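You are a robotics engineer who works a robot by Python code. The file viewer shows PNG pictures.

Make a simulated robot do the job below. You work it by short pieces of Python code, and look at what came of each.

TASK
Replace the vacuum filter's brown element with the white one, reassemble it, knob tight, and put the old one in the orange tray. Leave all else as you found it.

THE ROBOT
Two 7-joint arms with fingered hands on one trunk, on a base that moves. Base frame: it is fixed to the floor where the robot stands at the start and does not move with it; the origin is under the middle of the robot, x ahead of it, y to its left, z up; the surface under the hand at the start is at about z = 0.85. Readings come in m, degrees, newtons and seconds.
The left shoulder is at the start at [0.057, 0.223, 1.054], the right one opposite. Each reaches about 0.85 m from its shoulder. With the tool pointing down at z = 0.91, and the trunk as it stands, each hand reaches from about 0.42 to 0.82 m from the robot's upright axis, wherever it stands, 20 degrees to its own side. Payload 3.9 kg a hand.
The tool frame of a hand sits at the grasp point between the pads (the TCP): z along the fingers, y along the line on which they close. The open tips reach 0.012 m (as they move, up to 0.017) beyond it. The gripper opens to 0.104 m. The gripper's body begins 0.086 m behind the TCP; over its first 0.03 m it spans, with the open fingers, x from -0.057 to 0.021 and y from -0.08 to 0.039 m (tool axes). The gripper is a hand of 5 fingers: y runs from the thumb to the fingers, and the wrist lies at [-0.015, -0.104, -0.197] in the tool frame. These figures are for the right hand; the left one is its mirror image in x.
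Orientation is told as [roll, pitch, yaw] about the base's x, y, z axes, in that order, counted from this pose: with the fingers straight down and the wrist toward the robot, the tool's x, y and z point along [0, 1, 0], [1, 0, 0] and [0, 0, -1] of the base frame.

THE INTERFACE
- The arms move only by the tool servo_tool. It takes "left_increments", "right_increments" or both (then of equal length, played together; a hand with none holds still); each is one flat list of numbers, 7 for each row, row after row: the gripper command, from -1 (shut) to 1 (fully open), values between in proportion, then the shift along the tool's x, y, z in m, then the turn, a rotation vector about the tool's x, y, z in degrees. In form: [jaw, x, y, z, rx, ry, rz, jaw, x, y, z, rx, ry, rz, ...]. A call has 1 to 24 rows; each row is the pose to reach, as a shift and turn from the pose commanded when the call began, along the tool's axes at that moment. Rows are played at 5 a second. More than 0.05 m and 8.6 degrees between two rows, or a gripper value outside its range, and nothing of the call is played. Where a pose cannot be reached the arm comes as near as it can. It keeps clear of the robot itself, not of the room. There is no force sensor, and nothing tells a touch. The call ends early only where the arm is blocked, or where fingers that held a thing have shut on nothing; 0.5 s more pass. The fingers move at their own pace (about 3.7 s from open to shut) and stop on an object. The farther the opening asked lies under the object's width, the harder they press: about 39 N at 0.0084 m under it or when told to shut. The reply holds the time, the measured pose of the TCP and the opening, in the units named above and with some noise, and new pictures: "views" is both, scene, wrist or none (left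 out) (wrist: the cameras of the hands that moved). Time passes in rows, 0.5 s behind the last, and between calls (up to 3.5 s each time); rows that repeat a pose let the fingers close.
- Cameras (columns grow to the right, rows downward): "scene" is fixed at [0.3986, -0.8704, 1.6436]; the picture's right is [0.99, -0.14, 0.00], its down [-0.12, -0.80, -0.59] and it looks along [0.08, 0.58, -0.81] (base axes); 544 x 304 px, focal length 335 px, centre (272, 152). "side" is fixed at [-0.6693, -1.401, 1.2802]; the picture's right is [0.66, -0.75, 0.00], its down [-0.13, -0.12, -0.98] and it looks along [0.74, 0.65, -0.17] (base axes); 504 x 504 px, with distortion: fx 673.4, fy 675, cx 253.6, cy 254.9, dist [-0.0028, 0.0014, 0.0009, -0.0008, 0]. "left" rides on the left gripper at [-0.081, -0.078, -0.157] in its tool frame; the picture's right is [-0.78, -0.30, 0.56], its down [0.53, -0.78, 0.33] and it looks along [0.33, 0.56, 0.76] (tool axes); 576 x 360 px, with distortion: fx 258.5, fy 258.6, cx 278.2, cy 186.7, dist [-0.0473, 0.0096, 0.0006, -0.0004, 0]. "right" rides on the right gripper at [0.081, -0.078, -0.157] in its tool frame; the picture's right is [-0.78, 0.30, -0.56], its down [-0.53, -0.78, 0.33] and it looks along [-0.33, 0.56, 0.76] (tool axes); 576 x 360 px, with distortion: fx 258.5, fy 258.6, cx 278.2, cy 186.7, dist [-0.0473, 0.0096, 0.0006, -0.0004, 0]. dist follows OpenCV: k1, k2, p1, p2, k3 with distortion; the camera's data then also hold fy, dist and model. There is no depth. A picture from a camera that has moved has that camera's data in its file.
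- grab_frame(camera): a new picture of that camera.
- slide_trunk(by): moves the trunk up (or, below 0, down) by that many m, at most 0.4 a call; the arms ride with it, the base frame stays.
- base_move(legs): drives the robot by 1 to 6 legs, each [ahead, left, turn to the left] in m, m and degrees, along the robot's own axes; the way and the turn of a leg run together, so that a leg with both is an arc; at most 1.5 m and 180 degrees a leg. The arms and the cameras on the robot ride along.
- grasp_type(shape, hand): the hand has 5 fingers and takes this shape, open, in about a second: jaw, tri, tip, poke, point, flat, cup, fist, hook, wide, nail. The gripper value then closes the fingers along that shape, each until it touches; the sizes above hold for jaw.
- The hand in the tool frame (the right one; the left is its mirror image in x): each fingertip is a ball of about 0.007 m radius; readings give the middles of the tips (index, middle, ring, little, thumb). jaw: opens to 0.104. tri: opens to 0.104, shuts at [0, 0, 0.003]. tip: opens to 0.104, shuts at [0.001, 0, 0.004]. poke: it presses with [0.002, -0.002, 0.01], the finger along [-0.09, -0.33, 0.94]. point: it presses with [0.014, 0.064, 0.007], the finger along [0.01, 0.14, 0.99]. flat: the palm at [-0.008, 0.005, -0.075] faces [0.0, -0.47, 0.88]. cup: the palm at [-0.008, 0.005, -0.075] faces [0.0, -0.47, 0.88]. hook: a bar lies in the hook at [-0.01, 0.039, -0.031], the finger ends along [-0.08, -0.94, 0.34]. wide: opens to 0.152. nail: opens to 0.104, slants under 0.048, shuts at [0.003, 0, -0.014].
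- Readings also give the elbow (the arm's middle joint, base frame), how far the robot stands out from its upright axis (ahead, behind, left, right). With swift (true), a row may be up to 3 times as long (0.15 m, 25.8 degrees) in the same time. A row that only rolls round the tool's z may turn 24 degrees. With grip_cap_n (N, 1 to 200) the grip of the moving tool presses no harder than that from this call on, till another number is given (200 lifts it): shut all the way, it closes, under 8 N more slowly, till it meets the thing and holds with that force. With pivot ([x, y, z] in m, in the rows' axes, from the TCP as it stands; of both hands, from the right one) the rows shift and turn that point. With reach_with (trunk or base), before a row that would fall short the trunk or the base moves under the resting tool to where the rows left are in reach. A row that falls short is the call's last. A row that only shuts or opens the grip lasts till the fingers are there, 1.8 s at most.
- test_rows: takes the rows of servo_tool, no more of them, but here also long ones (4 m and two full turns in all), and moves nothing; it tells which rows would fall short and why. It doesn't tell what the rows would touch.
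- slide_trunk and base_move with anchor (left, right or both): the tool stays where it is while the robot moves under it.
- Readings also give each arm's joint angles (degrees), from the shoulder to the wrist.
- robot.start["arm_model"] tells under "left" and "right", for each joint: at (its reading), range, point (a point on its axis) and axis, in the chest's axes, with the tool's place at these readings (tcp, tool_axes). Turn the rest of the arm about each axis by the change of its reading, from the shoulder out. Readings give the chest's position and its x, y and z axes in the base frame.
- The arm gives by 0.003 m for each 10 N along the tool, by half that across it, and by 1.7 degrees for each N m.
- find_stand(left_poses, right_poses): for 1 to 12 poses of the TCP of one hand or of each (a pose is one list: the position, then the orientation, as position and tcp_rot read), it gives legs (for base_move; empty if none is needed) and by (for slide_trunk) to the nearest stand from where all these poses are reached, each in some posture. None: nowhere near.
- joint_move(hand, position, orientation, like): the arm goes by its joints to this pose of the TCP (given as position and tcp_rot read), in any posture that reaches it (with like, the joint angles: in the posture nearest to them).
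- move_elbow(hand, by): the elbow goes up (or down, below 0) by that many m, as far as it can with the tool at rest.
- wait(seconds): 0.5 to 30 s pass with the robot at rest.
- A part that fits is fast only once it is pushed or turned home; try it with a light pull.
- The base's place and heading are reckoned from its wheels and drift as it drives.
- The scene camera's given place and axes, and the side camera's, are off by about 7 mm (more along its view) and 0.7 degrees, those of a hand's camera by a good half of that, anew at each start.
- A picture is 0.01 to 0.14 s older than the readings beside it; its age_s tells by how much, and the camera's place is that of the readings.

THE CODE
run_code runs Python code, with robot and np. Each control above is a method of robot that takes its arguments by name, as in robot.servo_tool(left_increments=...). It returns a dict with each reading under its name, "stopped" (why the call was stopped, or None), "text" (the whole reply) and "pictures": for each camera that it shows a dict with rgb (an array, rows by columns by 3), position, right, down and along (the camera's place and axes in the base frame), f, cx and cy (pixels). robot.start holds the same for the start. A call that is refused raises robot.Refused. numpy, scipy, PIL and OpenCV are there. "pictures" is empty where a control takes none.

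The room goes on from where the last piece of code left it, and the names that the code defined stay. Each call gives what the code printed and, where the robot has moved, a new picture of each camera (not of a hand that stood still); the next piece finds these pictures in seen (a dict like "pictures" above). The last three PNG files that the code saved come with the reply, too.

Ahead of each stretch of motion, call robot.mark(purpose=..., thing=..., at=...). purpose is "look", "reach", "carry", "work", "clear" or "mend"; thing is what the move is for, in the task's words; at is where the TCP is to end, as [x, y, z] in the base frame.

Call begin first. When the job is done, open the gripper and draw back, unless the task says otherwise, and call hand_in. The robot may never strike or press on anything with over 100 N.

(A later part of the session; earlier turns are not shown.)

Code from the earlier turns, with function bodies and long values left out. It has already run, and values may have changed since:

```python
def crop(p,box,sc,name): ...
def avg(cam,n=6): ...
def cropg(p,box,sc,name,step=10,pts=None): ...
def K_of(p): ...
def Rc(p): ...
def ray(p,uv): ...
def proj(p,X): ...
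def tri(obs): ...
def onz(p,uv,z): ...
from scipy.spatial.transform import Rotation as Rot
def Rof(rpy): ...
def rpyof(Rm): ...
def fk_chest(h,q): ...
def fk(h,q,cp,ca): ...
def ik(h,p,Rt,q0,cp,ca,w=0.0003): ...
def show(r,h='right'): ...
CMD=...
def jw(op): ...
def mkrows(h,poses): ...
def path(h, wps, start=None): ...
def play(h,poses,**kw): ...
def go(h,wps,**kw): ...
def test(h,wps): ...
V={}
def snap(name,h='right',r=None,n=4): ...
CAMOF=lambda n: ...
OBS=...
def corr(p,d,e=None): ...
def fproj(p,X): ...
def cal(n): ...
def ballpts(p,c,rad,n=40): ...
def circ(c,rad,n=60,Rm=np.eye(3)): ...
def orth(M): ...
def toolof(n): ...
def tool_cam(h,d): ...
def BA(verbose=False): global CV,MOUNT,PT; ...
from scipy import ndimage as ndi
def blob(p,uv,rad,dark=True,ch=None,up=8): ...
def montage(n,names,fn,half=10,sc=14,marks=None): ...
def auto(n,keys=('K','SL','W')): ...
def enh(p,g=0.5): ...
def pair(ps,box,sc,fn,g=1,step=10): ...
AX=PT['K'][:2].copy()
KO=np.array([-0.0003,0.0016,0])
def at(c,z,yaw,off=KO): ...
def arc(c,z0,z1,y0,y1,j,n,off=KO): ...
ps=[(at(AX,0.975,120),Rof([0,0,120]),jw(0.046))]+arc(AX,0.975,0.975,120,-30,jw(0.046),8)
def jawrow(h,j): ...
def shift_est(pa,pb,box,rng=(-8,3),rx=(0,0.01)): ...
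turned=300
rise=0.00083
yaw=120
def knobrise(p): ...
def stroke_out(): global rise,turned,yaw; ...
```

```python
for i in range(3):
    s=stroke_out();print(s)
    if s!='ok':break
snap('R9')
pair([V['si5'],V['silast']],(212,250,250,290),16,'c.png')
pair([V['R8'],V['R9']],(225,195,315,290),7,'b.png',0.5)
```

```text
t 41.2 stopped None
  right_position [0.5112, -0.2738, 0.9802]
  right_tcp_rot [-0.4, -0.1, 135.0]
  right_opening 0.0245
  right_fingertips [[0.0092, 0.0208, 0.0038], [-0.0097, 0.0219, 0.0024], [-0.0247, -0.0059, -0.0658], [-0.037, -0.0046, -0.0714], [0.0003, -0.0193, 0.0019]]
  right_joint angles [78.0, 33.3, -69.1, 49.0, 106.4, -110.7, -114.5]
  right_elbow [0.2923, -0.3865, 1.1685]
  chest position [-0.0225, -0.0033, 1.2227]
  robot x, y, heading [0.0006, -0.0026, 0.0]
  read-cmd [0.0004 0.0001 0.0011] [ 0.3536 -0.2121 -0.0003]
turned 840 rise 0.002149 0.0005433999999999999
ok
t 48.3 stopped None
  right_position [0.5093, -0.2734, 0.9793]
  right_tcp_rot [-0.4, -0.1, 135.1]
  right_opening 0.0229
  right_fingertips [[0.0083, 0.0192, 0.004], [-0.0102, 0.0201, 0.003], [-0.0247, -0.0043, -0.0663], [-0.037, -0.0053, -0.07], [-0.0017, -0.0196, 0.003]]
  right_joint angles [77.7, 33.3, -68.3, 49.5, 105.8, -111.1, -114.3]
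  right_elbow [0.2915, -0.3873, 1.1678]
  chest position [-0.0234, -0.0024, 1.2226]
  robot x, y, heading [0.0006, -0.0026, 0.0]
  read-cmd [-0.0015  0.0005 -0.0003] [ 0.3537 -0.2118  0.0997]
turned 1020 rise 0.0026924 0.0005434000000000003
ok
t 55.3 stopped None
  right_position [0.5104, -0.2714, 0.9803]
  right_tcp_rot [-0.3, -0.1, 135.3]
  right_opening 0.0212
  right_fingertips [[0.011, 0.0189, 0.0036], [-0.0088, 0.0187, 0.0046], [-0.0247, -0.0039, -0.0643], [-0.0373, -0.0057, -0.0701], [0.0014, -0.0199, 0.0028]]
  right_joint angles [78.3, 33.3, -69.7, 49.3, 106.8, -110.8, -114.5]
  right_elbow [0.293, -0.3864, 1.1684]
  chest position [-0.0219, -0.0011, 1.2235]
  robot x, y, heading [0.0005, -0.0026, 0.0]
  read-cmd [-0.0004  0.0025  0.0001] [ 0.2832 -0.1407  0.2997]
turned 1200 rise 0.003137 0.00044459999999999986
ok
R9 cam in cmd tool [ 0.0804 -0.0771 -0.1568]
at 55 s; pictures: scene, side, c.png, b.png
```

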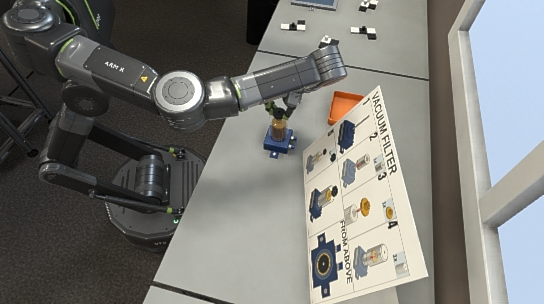

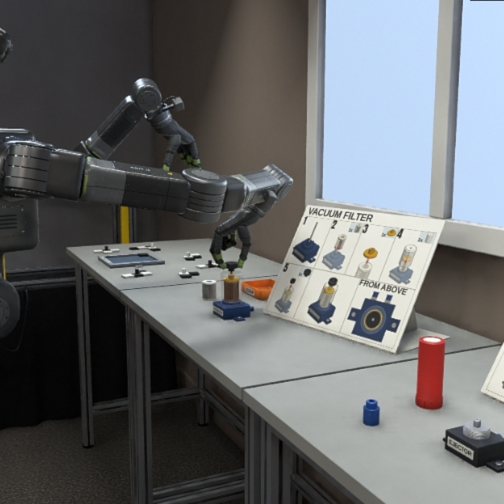

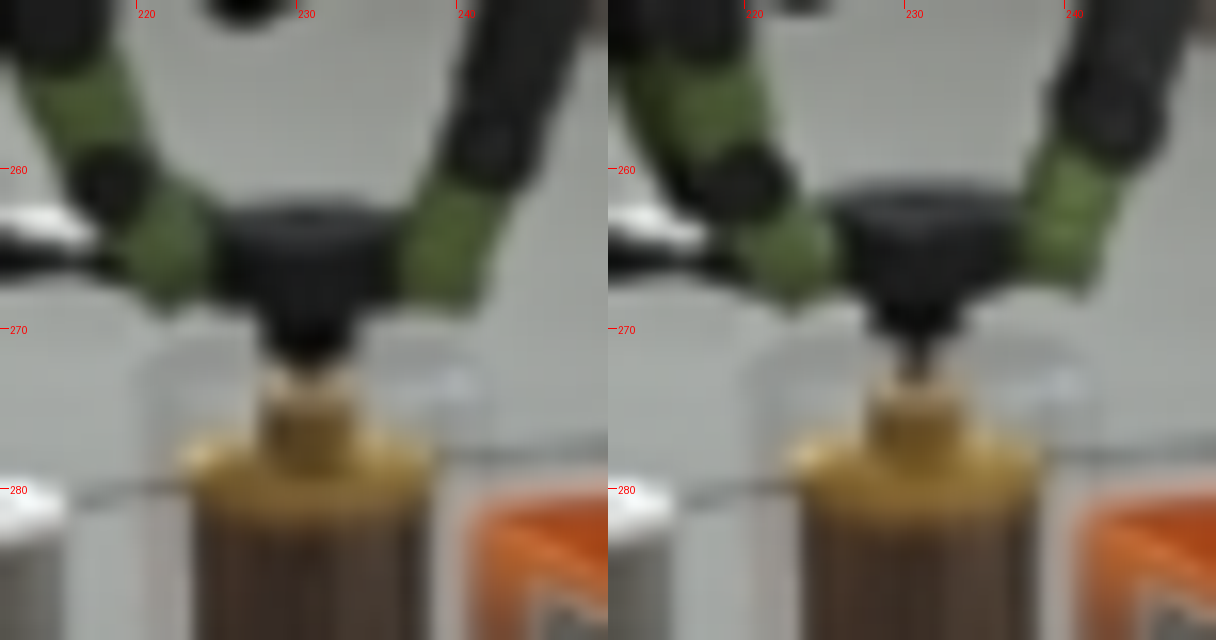

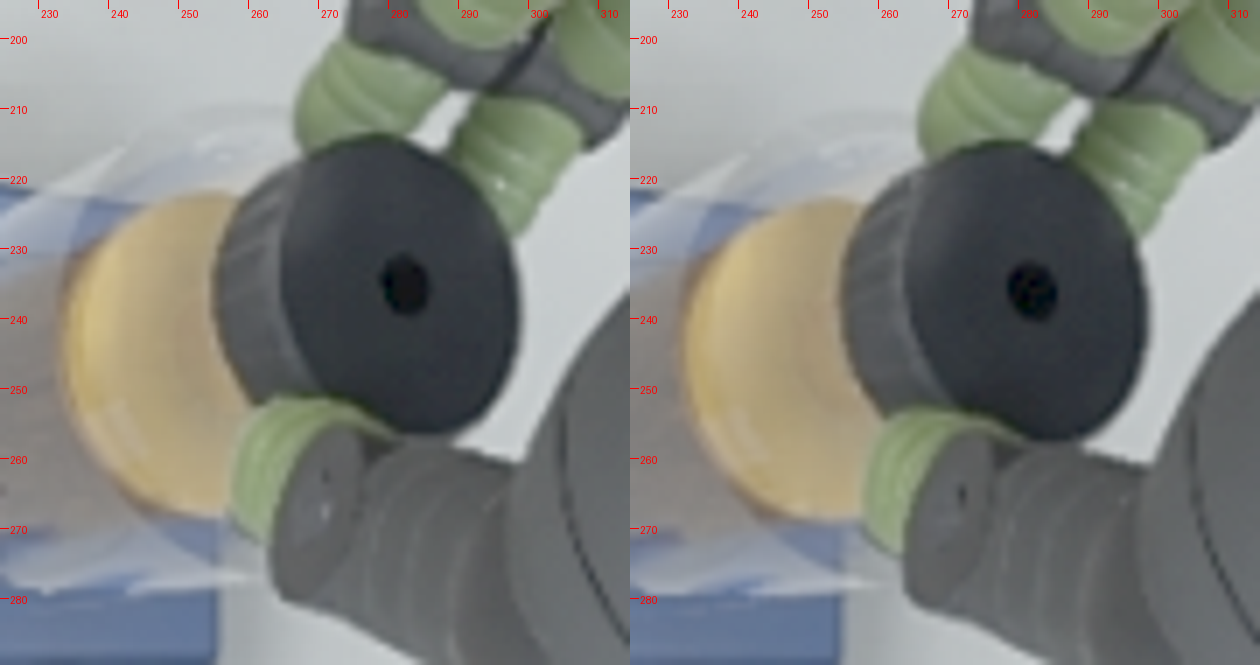

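```python
for i in range(4):
    s=stroke_out();print(s)
    if s!='ok':break
snap('R10')
pair([V['si5'],V['silast']],(212,250,250,290),16,'c.png')
pair([V['R8'],V['R10']],(225,195,315,290),7,'b.png',0.5)
```

```text
t 62.6 stopped None
  right_position [0.5106, -0.2737, 0.9799]
  right_tcp_rot [-0.2, -0.4, 135.1]
  right_opening 0.0223
  right_fingertips [[0.0098, 0.0201, 0.0039], [-0.0087, 0.0204, 0.0039], [-0.0247, -0.0039, -0.0662], [-0.037, -0.0051, -0.0718], [0.0009, -0.0192, 0.0033]]
  right_joint angles [78.3, 33.0, -69.5, 48.7, 106.8, -111.1, -114.6]
  right_elbow [0.2888, -0.3853, 1.1698]
  chest position [-0.0219, -0.0037, 1.2243]
  robot x, y, heading [0.0006, -0.0026, 0.0]
  read-cmd [-0.0002  0.0002 -0.0007] [0.4241 0.1418 0.0993]
turned 1380 rise 0.0033346 0.00019760000000000003
odd
R10 cam in cmd tool [ 0.0824 -0.0798 -0.1553]
at 63 s; pictures: scene, side, c.png, b.png
```

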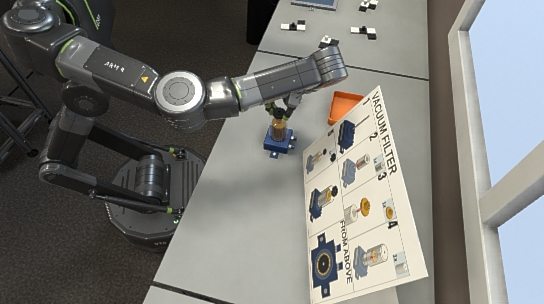

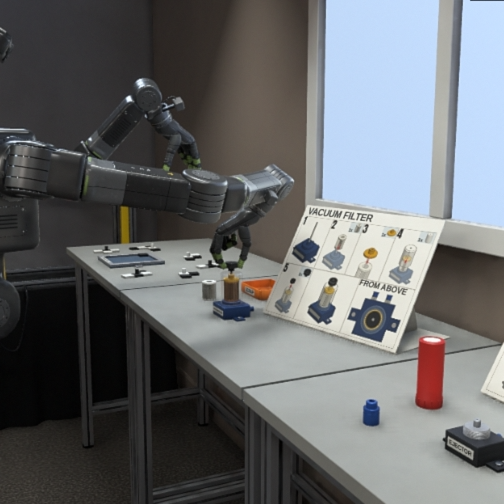

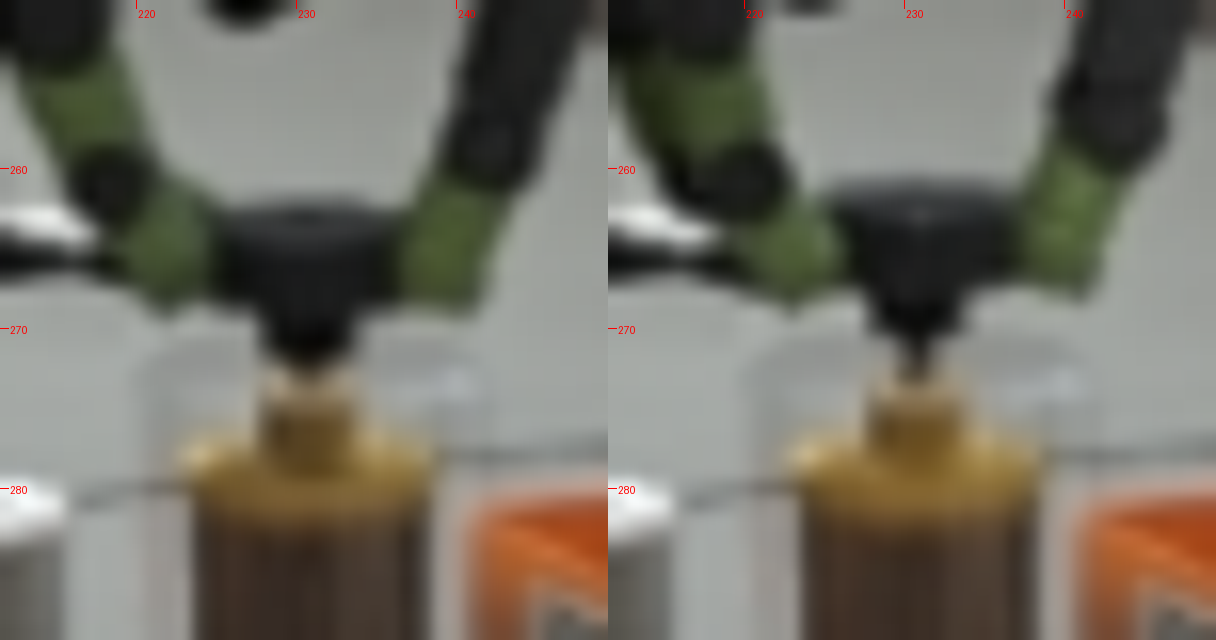

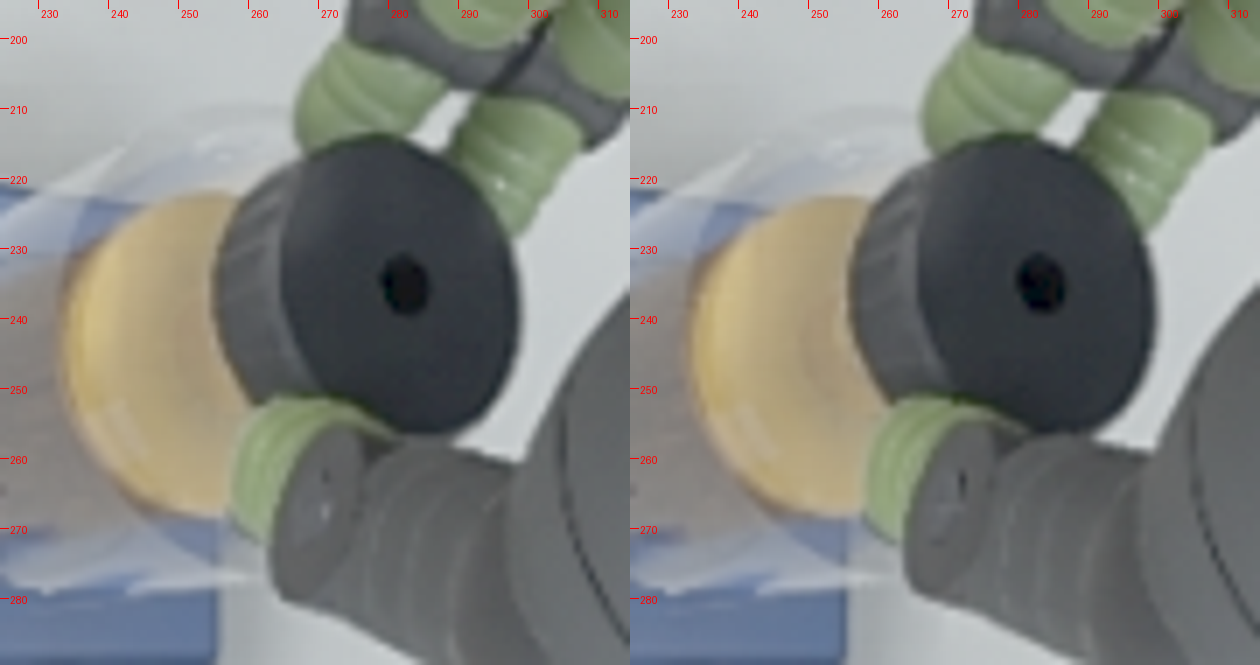

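```python
def knobz(n,key='SR'):
    p=cal(n)
    u0=fproj(p,PT[key])[0];uv,_=blob(p,u0,8,False,0);uv,_=blob(p,uv,8,False,0)
    p['position']=p['position']+PT[key]-onz(p,uv,PT[key][2])
    k,_=blob(p,(282.5,235.5),8);k,_=blob(p,k,7.5)
    o,d=ray(p,k);t=((AX-o[:2])@d[:2])/(d[:2]@d[:2]);X=o+t*d
    return X,np.array(k)-uv,uv
for n in ['R5','R7','R8','R9','R10']: print(n,knobz(n))
```

```text
R5 (array([ 0.5104, -0.2727,  0.9798]), array([107.76, -30.15]), (np.float64(174.57), np.float64(266.47)))
R7 (array([ 0.51  , -0.2726,  0.9809]), array([108.06, -30.19]), (np.float64(174.39), np.float64(266.81)))
R8 (array([ 0.5096, -0.2726,  0.9822]), array([108.38, -18.54]), (np.float64(174.1), np.float64(254.0)))
R9 (array([ 0.5099, -0.2726,  0.9834]), array([108.48, -17.86]), (np.float64(173.51), np.float64(254.19)))
R10 (array([ 0.5099, -0.2726,  0.9834]), array([109.09, -18.94]), (np.float64(174.25), np.float64(254.21)))
at 63 s; pictures: none, as the robot has not moved
```

```python
s=stroke_out();print(s)
snap('R11');print(knobz('R11'))
pair([V['si5'],V['silast']],(212,250,250,290),16,'c.png')
pair([V['R10'],V['R11']],(225,195,315,290),7,'b.png',0.5)
```

```text
t 70.0 stopped None
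  right_position [0.5095, -0.2726, 0.9834]
  right_tcp_rot [-0.1, -0.2, 135.0]
  right_opening 0.023
  right_fingertips [[0.0093, 0.0204, 0.0047], [-0.0099, 0.0204, 0.0042], [-0.0247, -0.0039, -0.0662], [-0.0373, -0.0058, -0.0712], [-0.0004, -0.0203, 0.0031]]
  right_joint angles [78.4, 33.0, -69.4, 48.6, 106.6, -111.2, -114.4]
  right_elbow [0.293, -0.3859, 1.1701]
  chest position [-0.0247, -0.0008, 1.2243]
  robot x, y, heading [0.0006, -0.0026, 0.0]
  read-cmd [-0.0013  0.0013  0.0026] [ 0.2121  0.0707 -0.0002]
turned 1560 rise 0.0064962 0.0031615999999999997
free
R11 cam in cmd tool [ 0.0813 -0.0781 -0.158 ]
(array([ 0.5099, -0.2726,  0.9851]), array([109.04, -18.88]), (np.float64(174.61), np.float64(255.09)))
at 70 s; pictures: scene, side, c.png, b.png
```

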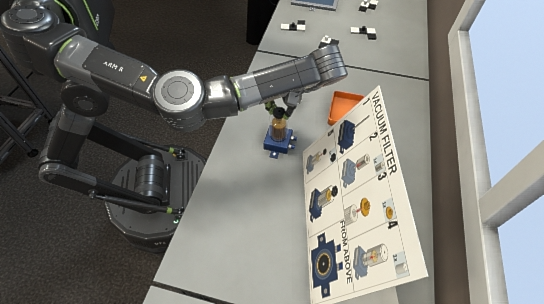

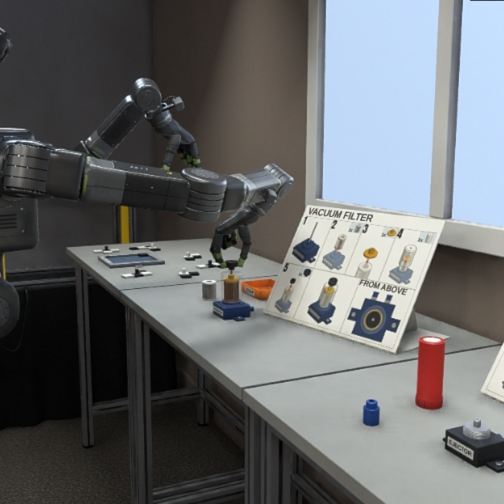

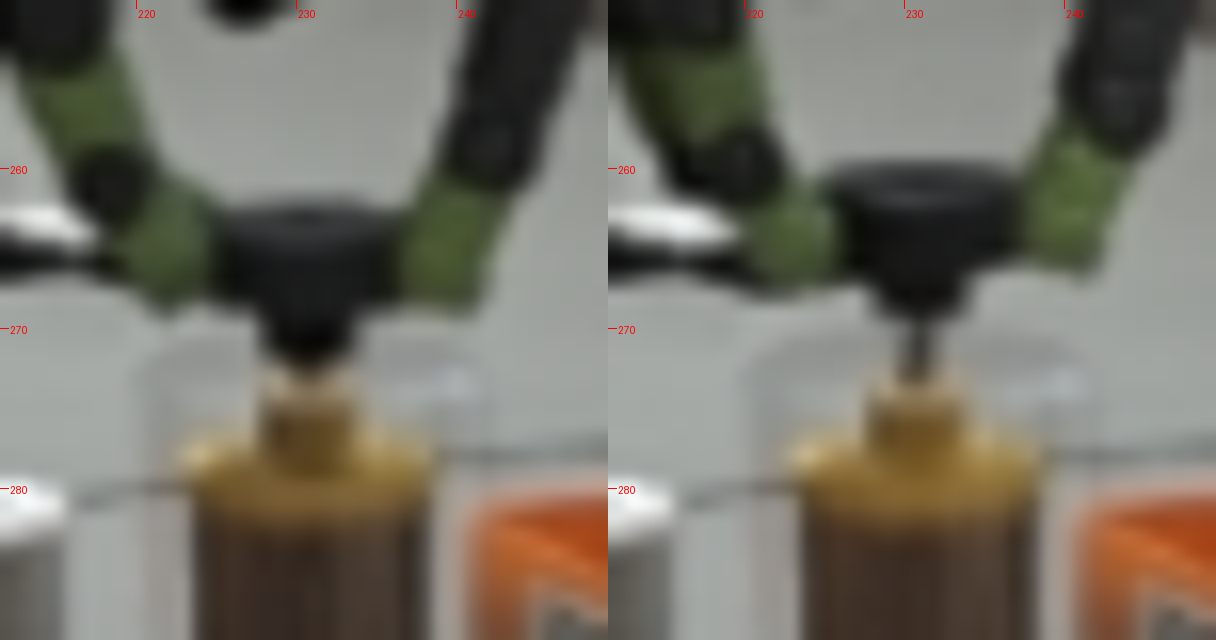

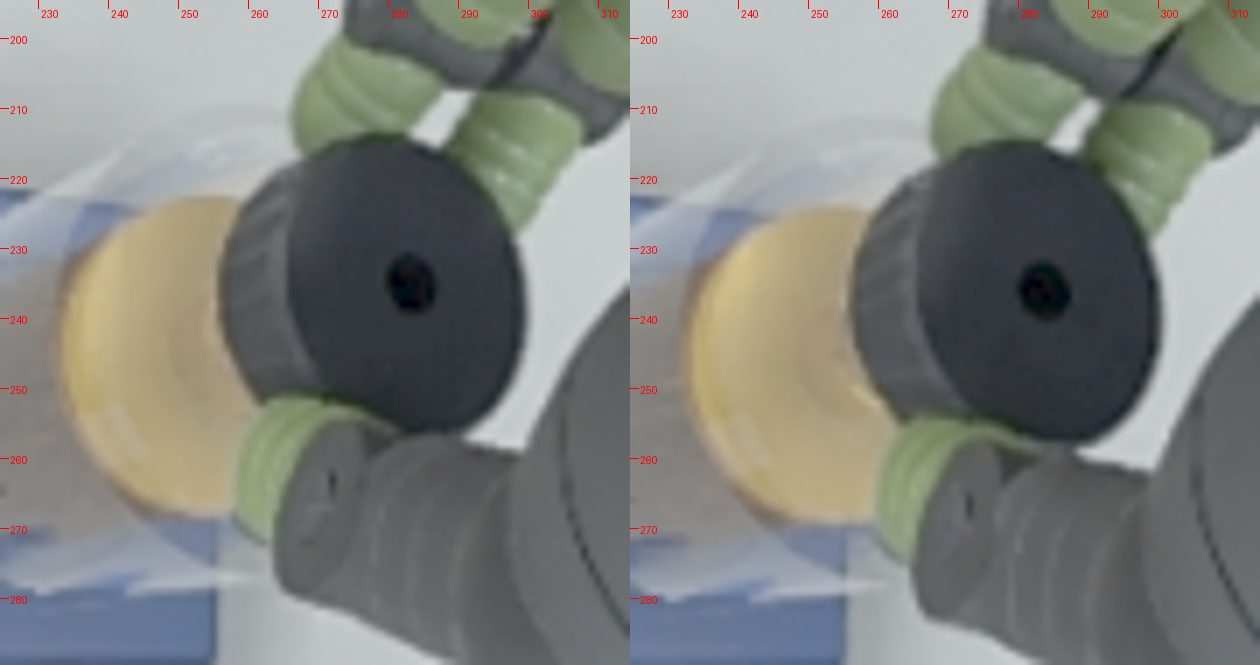

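```python
KS=np.array([0.43,-0.49]);BS=np.array([0.395,-0.30]);CS=np.array([0.46,-0.40])
robot.mark(purpose='carry',thing='knob',at=[*KS,0.868])
r=go('right',[(at(AX,0.997,135),[0,0,135],-1,3),(at(AX,1.012,135),[0,0,135],-1,1)])
snap('R12');V['si12']=avg('side',8)
pair([V['si5'],V['si12']],(212,238,250,290),16,'c.png')
pair([V['R11'],V['R12']],(205,195,315,290),6,'b.png',0.6)
```

```text
t 71.2 stopped None
  right_position [0.5096, -0.2737, 1.0156]
  right_tcp_rot [-0.1, -0.2, 134.9]
  right_opening 0.0239
  right_fingertips [[0.0093, 0.0204, 0.0047], [-0.0099, 0.0204, 0.0042], [-0.0247, -0.0039, -0.0662], [-0.0373, -0.0058, -0.0712], [-0.0004, -0.0203, 0.0031]]
  right_joint angles [82.8, 34.0, -73.0, 49.6, 110.8, -112.3, -112.4]
  right_elbow [0.2967, -0.3902, 1.1907]
  chest position [-0.0248, -0.0005, 1.2238]
  robot x, y, heading [0.0006, -0.0026, 0.0]
  read-cmd [-0.0012  0.0002  0.0036] [ 0.2122  0.0705 -0.1002]
R12 cam in cmd tool [ 0.0841 -0.0778 -0.1599]
at 71 s; pictures: scene, right, side, c.png, b.png
```

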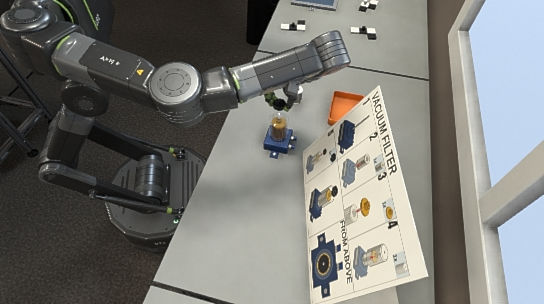

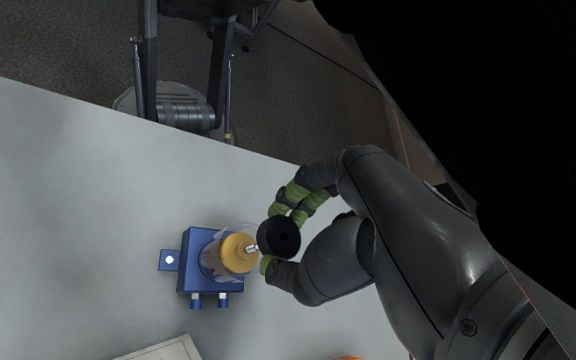

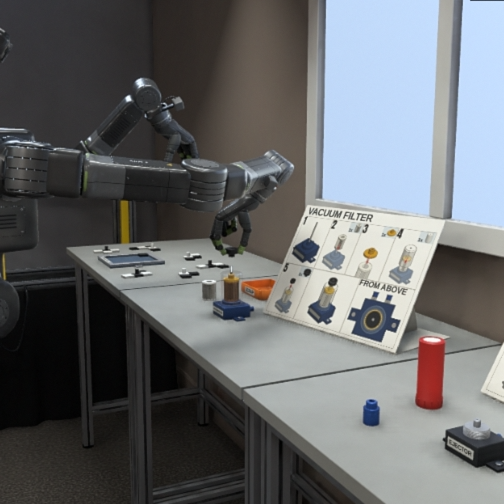

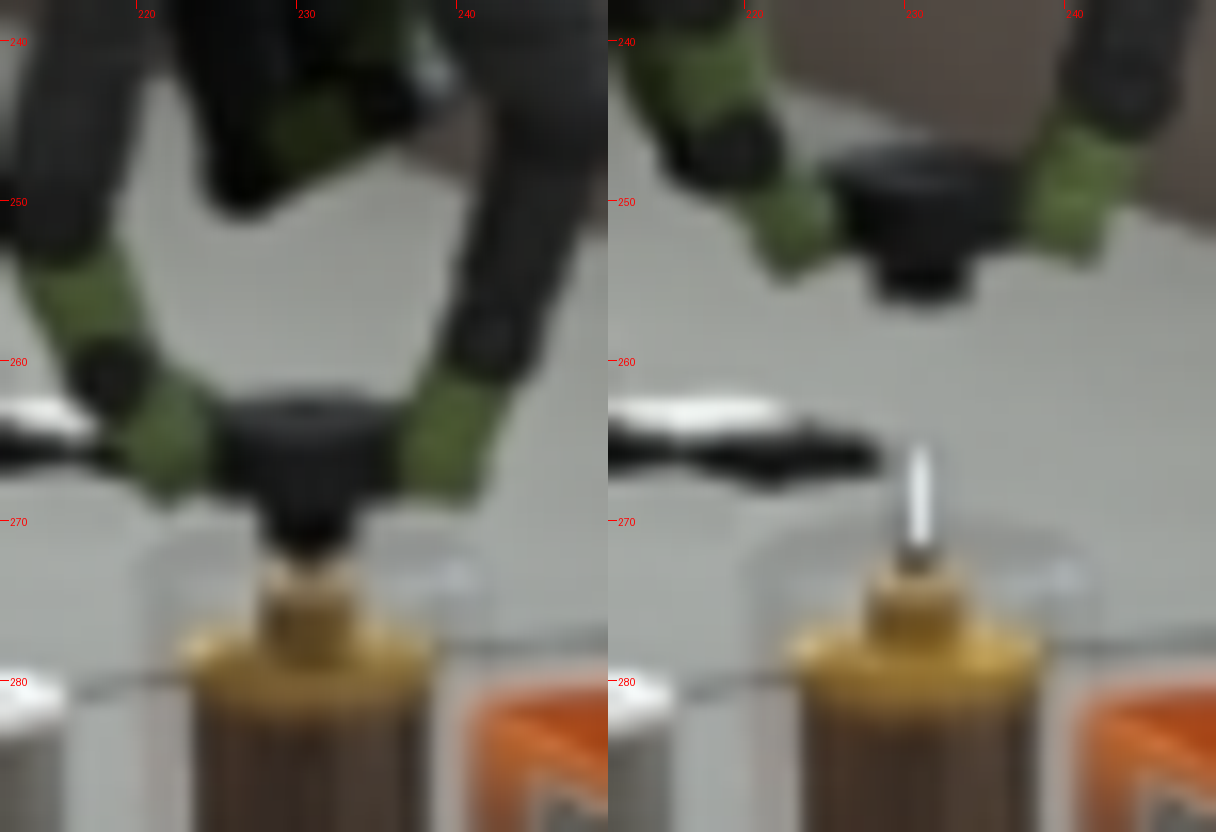

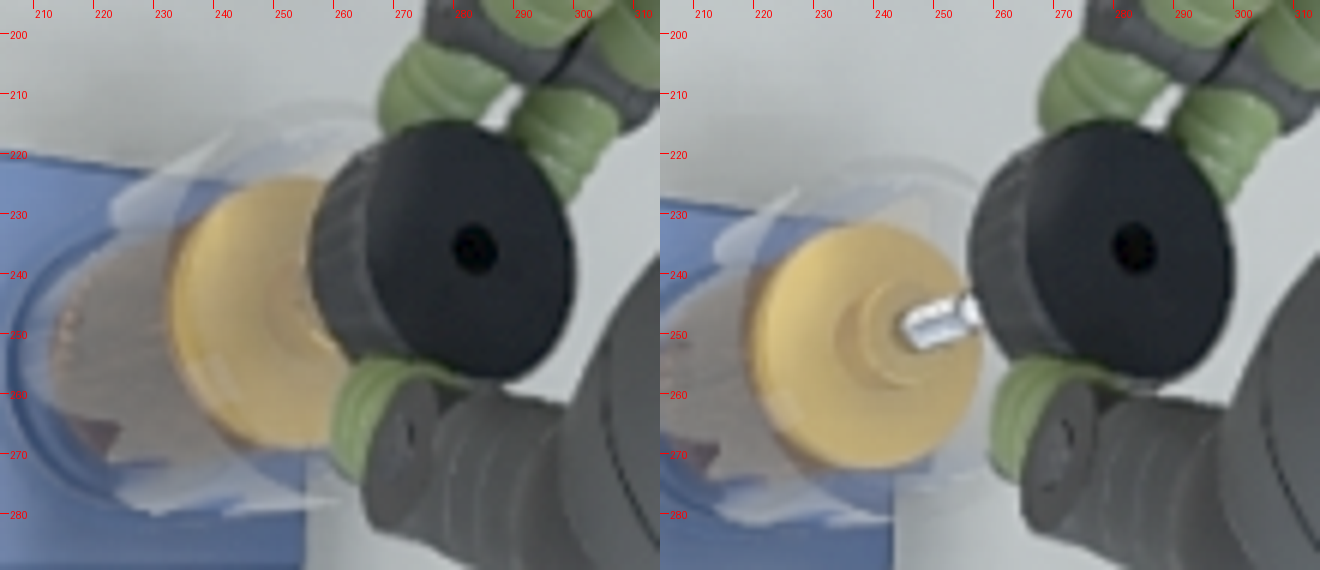

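```python
from scipy.interpolate import PchipInterpolator
def yawof(h='right'): return rpyof(CMD[h][1])[2]
def spl(wps,h='right'):
    # wps: (xyz,yaw,jaw,n); smooth monotone path through the waypoints
    T=[0];Y=[np.r_[CMD[h][0],yawof(h)]];J=[]
    for p,y,j,n in wps: T.append(T[-1]+n);Y.append(np.r_[p,y]);J+=[j]*n
    f=PchipInterpolator(T,np.array(Y));Q=f(np.arange(0,T[-1]+1))
    print('max step',np.linalg.norm(np.diff(Q[:,:3],axis=0),axis=1).max().round(3),np.abs(np.diff(Q[:,3])).max().round(1),'rows',T[-1])
    return [(q[:3],Rof([0,0,q[3]]),j) for q,j in zip(Q[1:],J)]
def sidez(v,c,u=None):
    p=cal('si');zs=np.linspace(0.8,1.15,351);vv=fproj(p,np.c_[np.tile(c,(351,1)),zs])[:,1]
    return np.interp(v,vv[::-1],zs[::-1])
print(sidez([248.2,256.2,264,265.2,272.2,274,278,280.7,300.3],AX),sidez([280.9,298.6],PT['W'][:2]))
ps=spl([(at([0.475,-0.37],1.0,110),110,-1,4),(at(KS,0.905,65),65,-1,7),(at(KS,0.871,60),60,-1,3),(at(KS,0.8632,60),60,-1,3)])
r=play('right',ps)
snap('R13');V['si13']=avg('side',8)
u=fproj(cal('si'),[*KS,0.86])[0].astype(int)
cropg(V['si13'],(u[0]-25,u[1]-25,u[0]+25,u[1]+15),18,'a.png',pts=fproj(cal('si'),circ([*KS,0.85],0.007)))
pair([V['R12'],V['R13']],(205,195,315,290),6,'b.png',0.6)
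```

```text
[1.0183 0.9985 0.9791 0.9761 0.9587 0.9542 0.9442 0.9374 0.8879] [0.8999 0.8505]
max step 0.028 7.7 rows 17
t 74.7 stopped None
  right_position [0.4278, -0.49, 0.8668]
  right_tcp_rot [-0.1, -0.3, 60.2]
  right_opening 0.0239
  right_fingertips [[0.0093, 0.0204, 0.0047], [-0.0106, 0.0192, 0.0044], [-0.0247, -0.0039, -0.0662], [-0.0373, -0.0058, -0.0712], [-0.0008, -0.0213, 0.0034]]
  right_joint angles [51.9, 73.3, -68.1, 67.8, 125.1, -61.7, -83.2]
  right_elbow [0.1055, -0.5317, 1.1601]
  chest position [-0.0249, -0.0022, 1.2247]
  robot x, y, heading [0.0006, -0.0026, 0.0]
  read-cmd [-0.0011  0.0012  0.0036] [ 0.2102 -0.2362  0.1997]
R13 cam in cmd tool [ 0.0828 -0.0791 -0.1598]
at 75 s; pictures: scene, right, side, a.png, b.png
```

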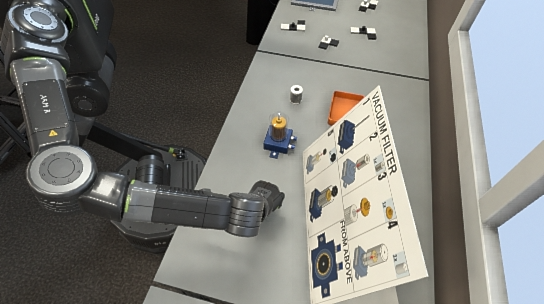

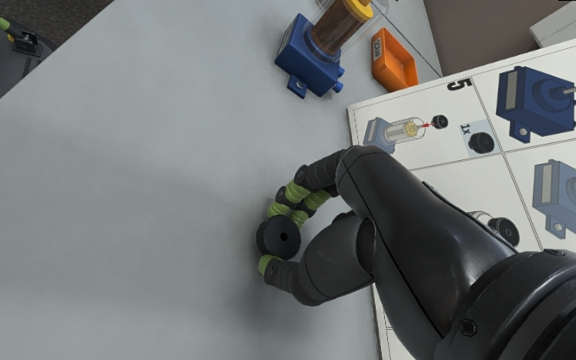

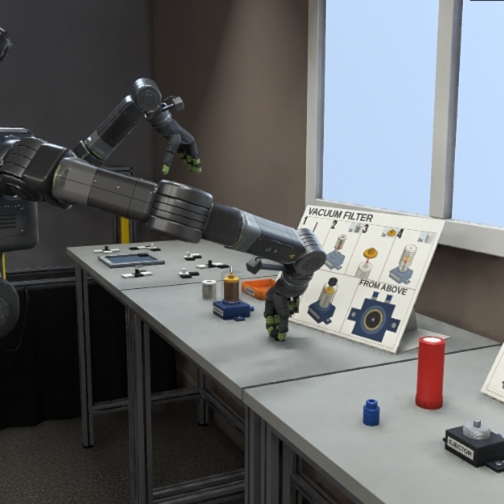

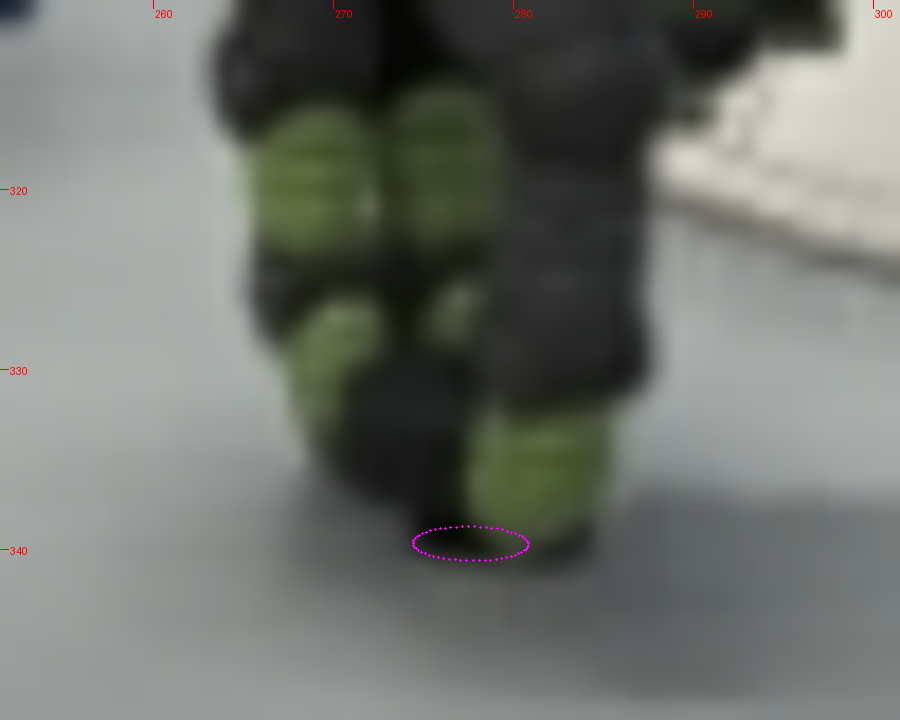

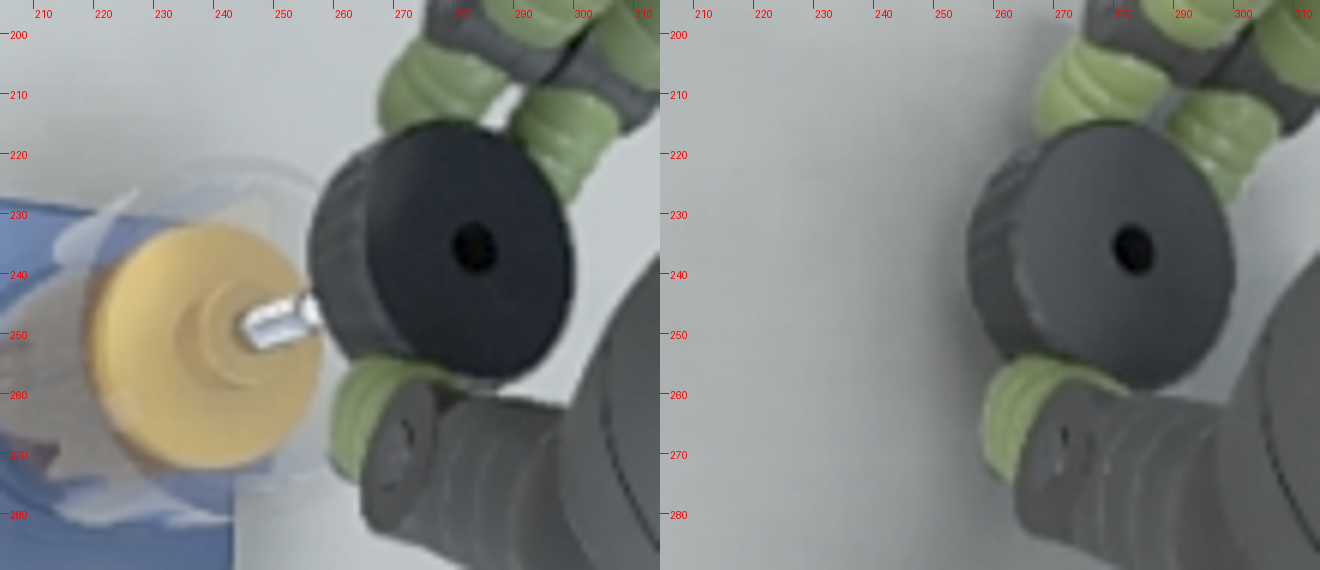

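```python
robot.mark(purpose='clear',thing='knob',at=[*KS,0.90])
r=play('right',jawrow('right',jw(0.048))+spl([(at(KS,0.895,60),60,jw(0.06),2)]))
snap('R14')
Y0=20
robot.mark(purpose='reach',thing='clear bowl of the vacuum filter',at=[*AX,0.946])
r=play('right',spl([(at([0.47,-0.38],1.0,40),40,jw(0.075),5),(at(AX,1.005,Y0),Y0,jw(0.075),4)]))
snap('R15');V['si15']=avg('side',8)
p=cal('R15')
cropg(enh(p,0.8),(180,205,300,305),9,'a.png',pts=np.vstack([fproj(p,circ([*AX,0.957],0.0265)),fproj(p,circ([*AX,0.882],0.0265)),fproj(p,[[*AX,0.976],[*AX,0.959]])]))
cropg(V['si15'],(195,230,305,350),8,'b.png')
cropg(V['R14'],(205,195,315,290),6,'c.png')
```

```text
max step 0.016 0.0 rows 2
t 76.8 stopped None
  right_position [0.43, -0.4898, 0.8992]
  right_tcp_rot [-0.1, -0.2, 60.2]
  right_opening 0.0595
  right_fingertips [[0.0087, 0.0373, 0.0042], [-0.009, 0.0376, 0.0036], [-0.0246, -0.007, -0.0548], [-0.0369, -0.0077, -0.0625], [-0.0005, -0.0381, 0.0027]]
  right_joint angles [54.4, 75.4, -66.6, 70.7, 123.3, -64.4, -79.5]
  right_elbow [0.0988, -0.5328, 1.1732]
  chest position [-0.025, -0.0022, 1.2246]
  robot x, y, heading [0.0006, -0.0026, 0.0]
  read-cmd [0.0011 0.0014 0.0042] [ 0.1235 -0.1864  0.1998]
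R14 cam in cmd tool [ 0.0808 -0.0789 -0.1585]
max step 0.038 5.4 rows 9
t 79.2 stopped None
  right_position [0.5068, -0.2733, 1.0078]
  right_tcp_rot [0.1, -0.5, 19.8]
  right_opening 0.0758
  right_fingertips [[0.0089, 0.0443, 0.0039], [-0.0084, 0.0445, 0.0037], [-0.0246, -0.007, -0.0548], [-0.0376, -0.0093, -0.062], [0.0001, -0.0459, 0.0026]]
  right_joint angles [73.0, 63.2, -70.9, 106.6, 68.1, -60.9, 25.3]
  right_elbow [0.1729, -0.5116, 1.1809]
  chest position [-0.0248, -0.0021, 1.2234]
  robot x, y, heading [0.0006, -0.0026, 0.0]
  read-cmd [-0.0015 -0.0005  0.0028] [ 0.2642 -0.4361 -0.1996]
R15 cam in cmd tool [ 0.0806 -0.0802 -0.1591]
at 79 s; pictures: scene, right, side, a.png, b.png, c.png
```

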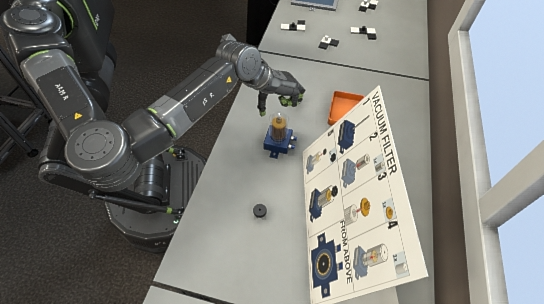

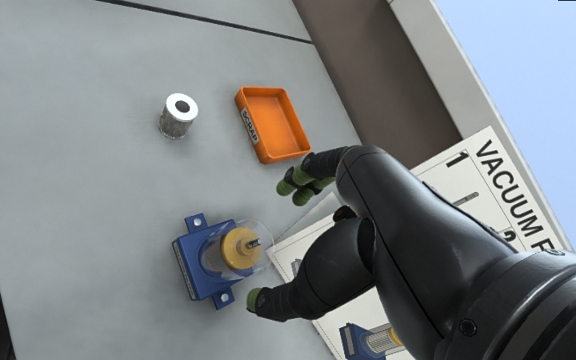

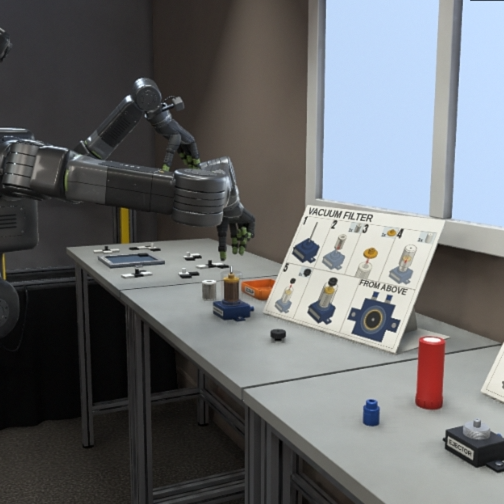

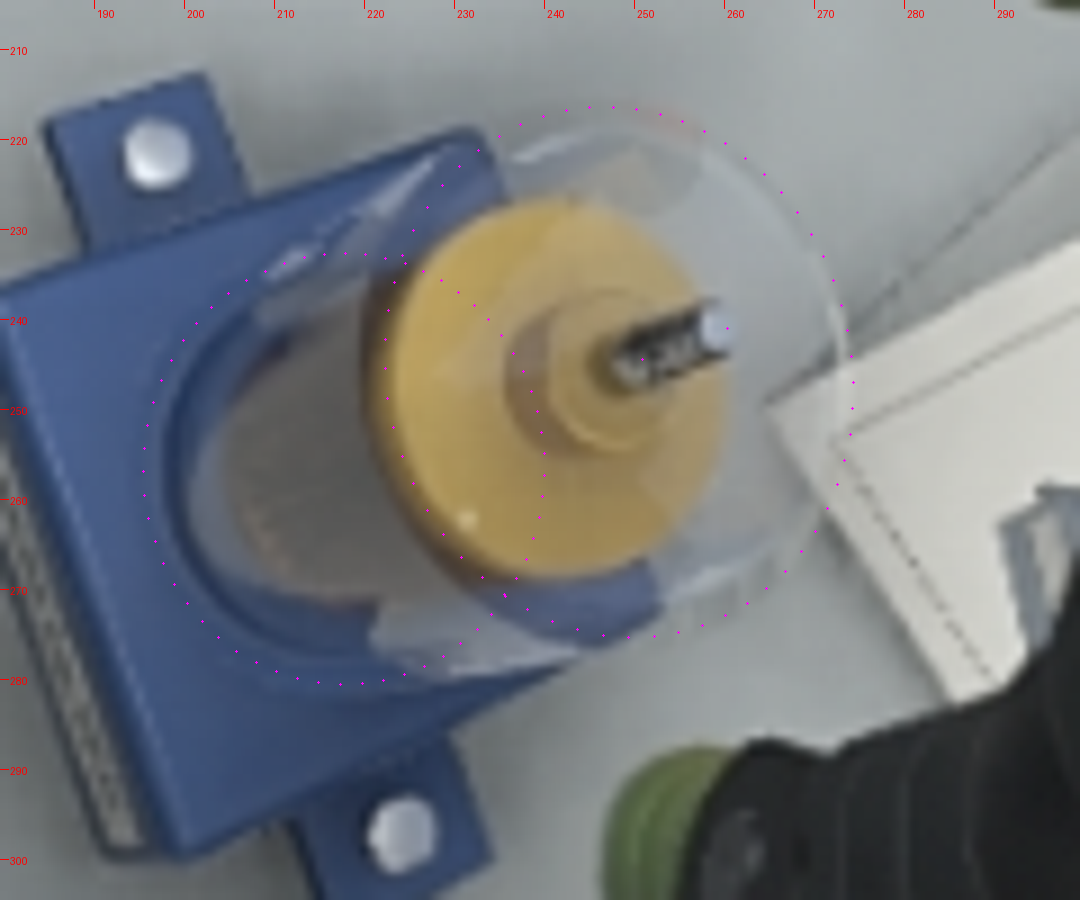

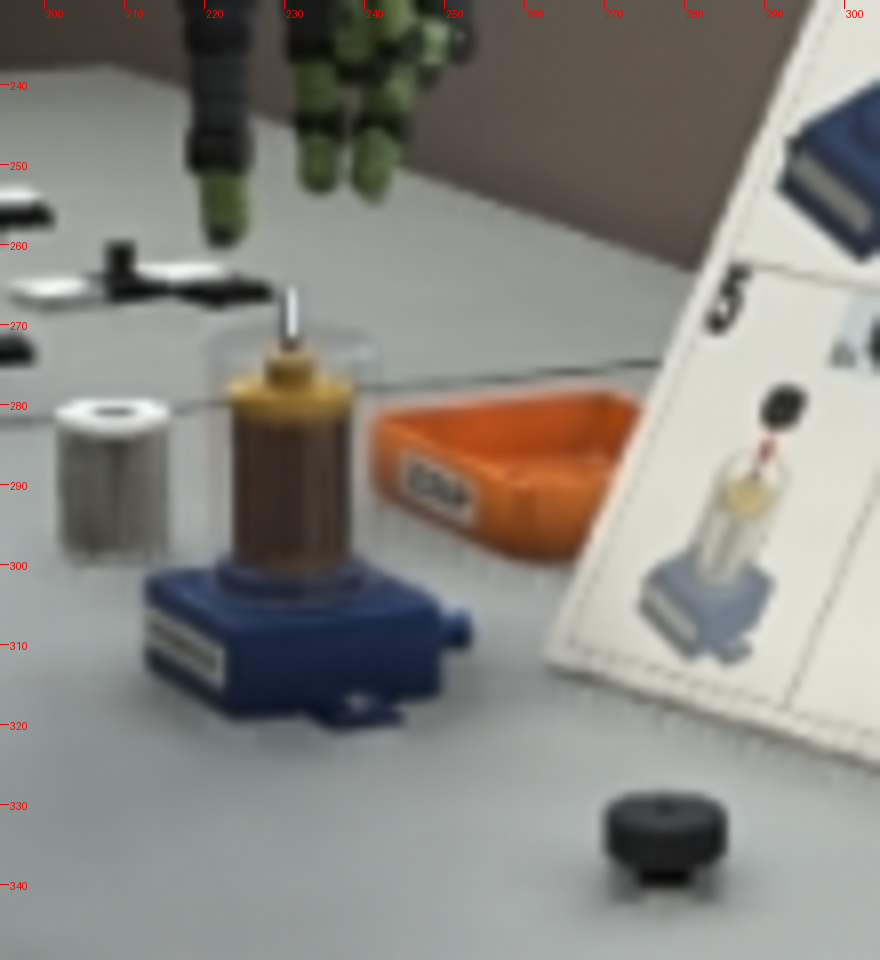

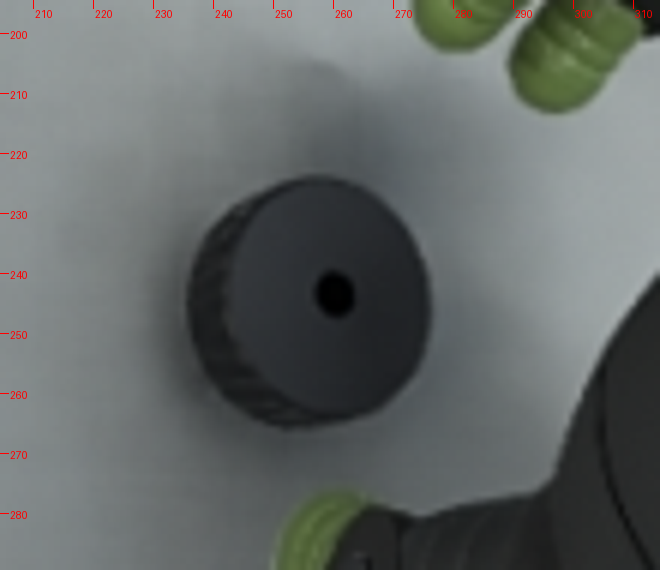

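```python
auto('R15',('W',));OBS['SL']['R15']=(197.0,221.5);OBS['SR']['R15']=(224.3,297.0)
OBS['TL1']['R15']=(184.0,218.3);OBS['TL2']['R15']=(202.2,212.2);OBS['TR2']['R15']=(234.5,300.0);OBS['BBL']['R15']=(264.0,249.6)
OBS['T']={'R15':(259.0,240.9),'si':(230.8,265.2)}
OBS['K']['R6']=tuple(map(float,blob(V['R6'],(282,236),7.5)[0]));print(OBS['K']['R6'])
auto('R12',('SR',));auto('R13',('SR',));auto('R14',('SR',))
montage('R15',['BTL','W','SL','SR'],'a.png');montage('R14',list(k for k in OBS if k not in 'KT'),'b.png');montage('R12',['SR','TR1','TR2','BBL'],'c.png')
for n in ['R2','R3','R6','R11','R12','R14','R15']:
    a,b=toolof(n);print(n,(a-V[n]['cmd'][0])*1000,(V[n]['r']['right_position']-V[n]['cmd'][0])*1000,Rot.from_matrix(b@V[n]['cmd'][1].T).as_rotvec(degrees=True))
```

```text
R15 W (182.06, 106.22) 0.0087 [-0.1559  0.2281]
(282.43, 234.93)
R12 SR (168.94, 259.22) 0.0041 [-0.5055  0.1856]
R13 SR (297.87, 84.69) 0.0029 [-2.1941 -0.1537]
R14 SR (281.26, 100.32) 0.0028 [-2.1014  1.4034]
R2 [ 0.4828 -0.5278  0.8603] [-0.3  0.9  2.3] [0.2813 0.0139 0.1836]
R3 [-0.2502 -0.8015  2.0426] [-0.6  0.6  3. ] [0.1772 0.0442 0.2097]
R6 [-1.2522  1.0866  1.5397] [-1.4301  0.8119  2.1   ] [ 0.1628 -0.3065  0.034 ]
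R11 [-0.5693  0.5521  1.5967] [-1.2849  1.3152  2.5654] [ 0.3218  0.0777 -0.0815]
R12 [-2.3201 -2.0774  2.9394] [-1.1849  0.2152  3.6   ] [ 0.0184 -0.0966 -0.0675]
R14 [-0.3062 -0.3698  1.6225] [1.0598 1.4356 4.2   ] [-0.0124 -0.0675  0.0816]
R15 [-1.7746 -0.7394  2.161 ] [-1.4596 -0.463   2.8   ] [ 0.1733 -0.1187 -0.2629]
at 79 s; pictures: a.png, b.png, c.png
```

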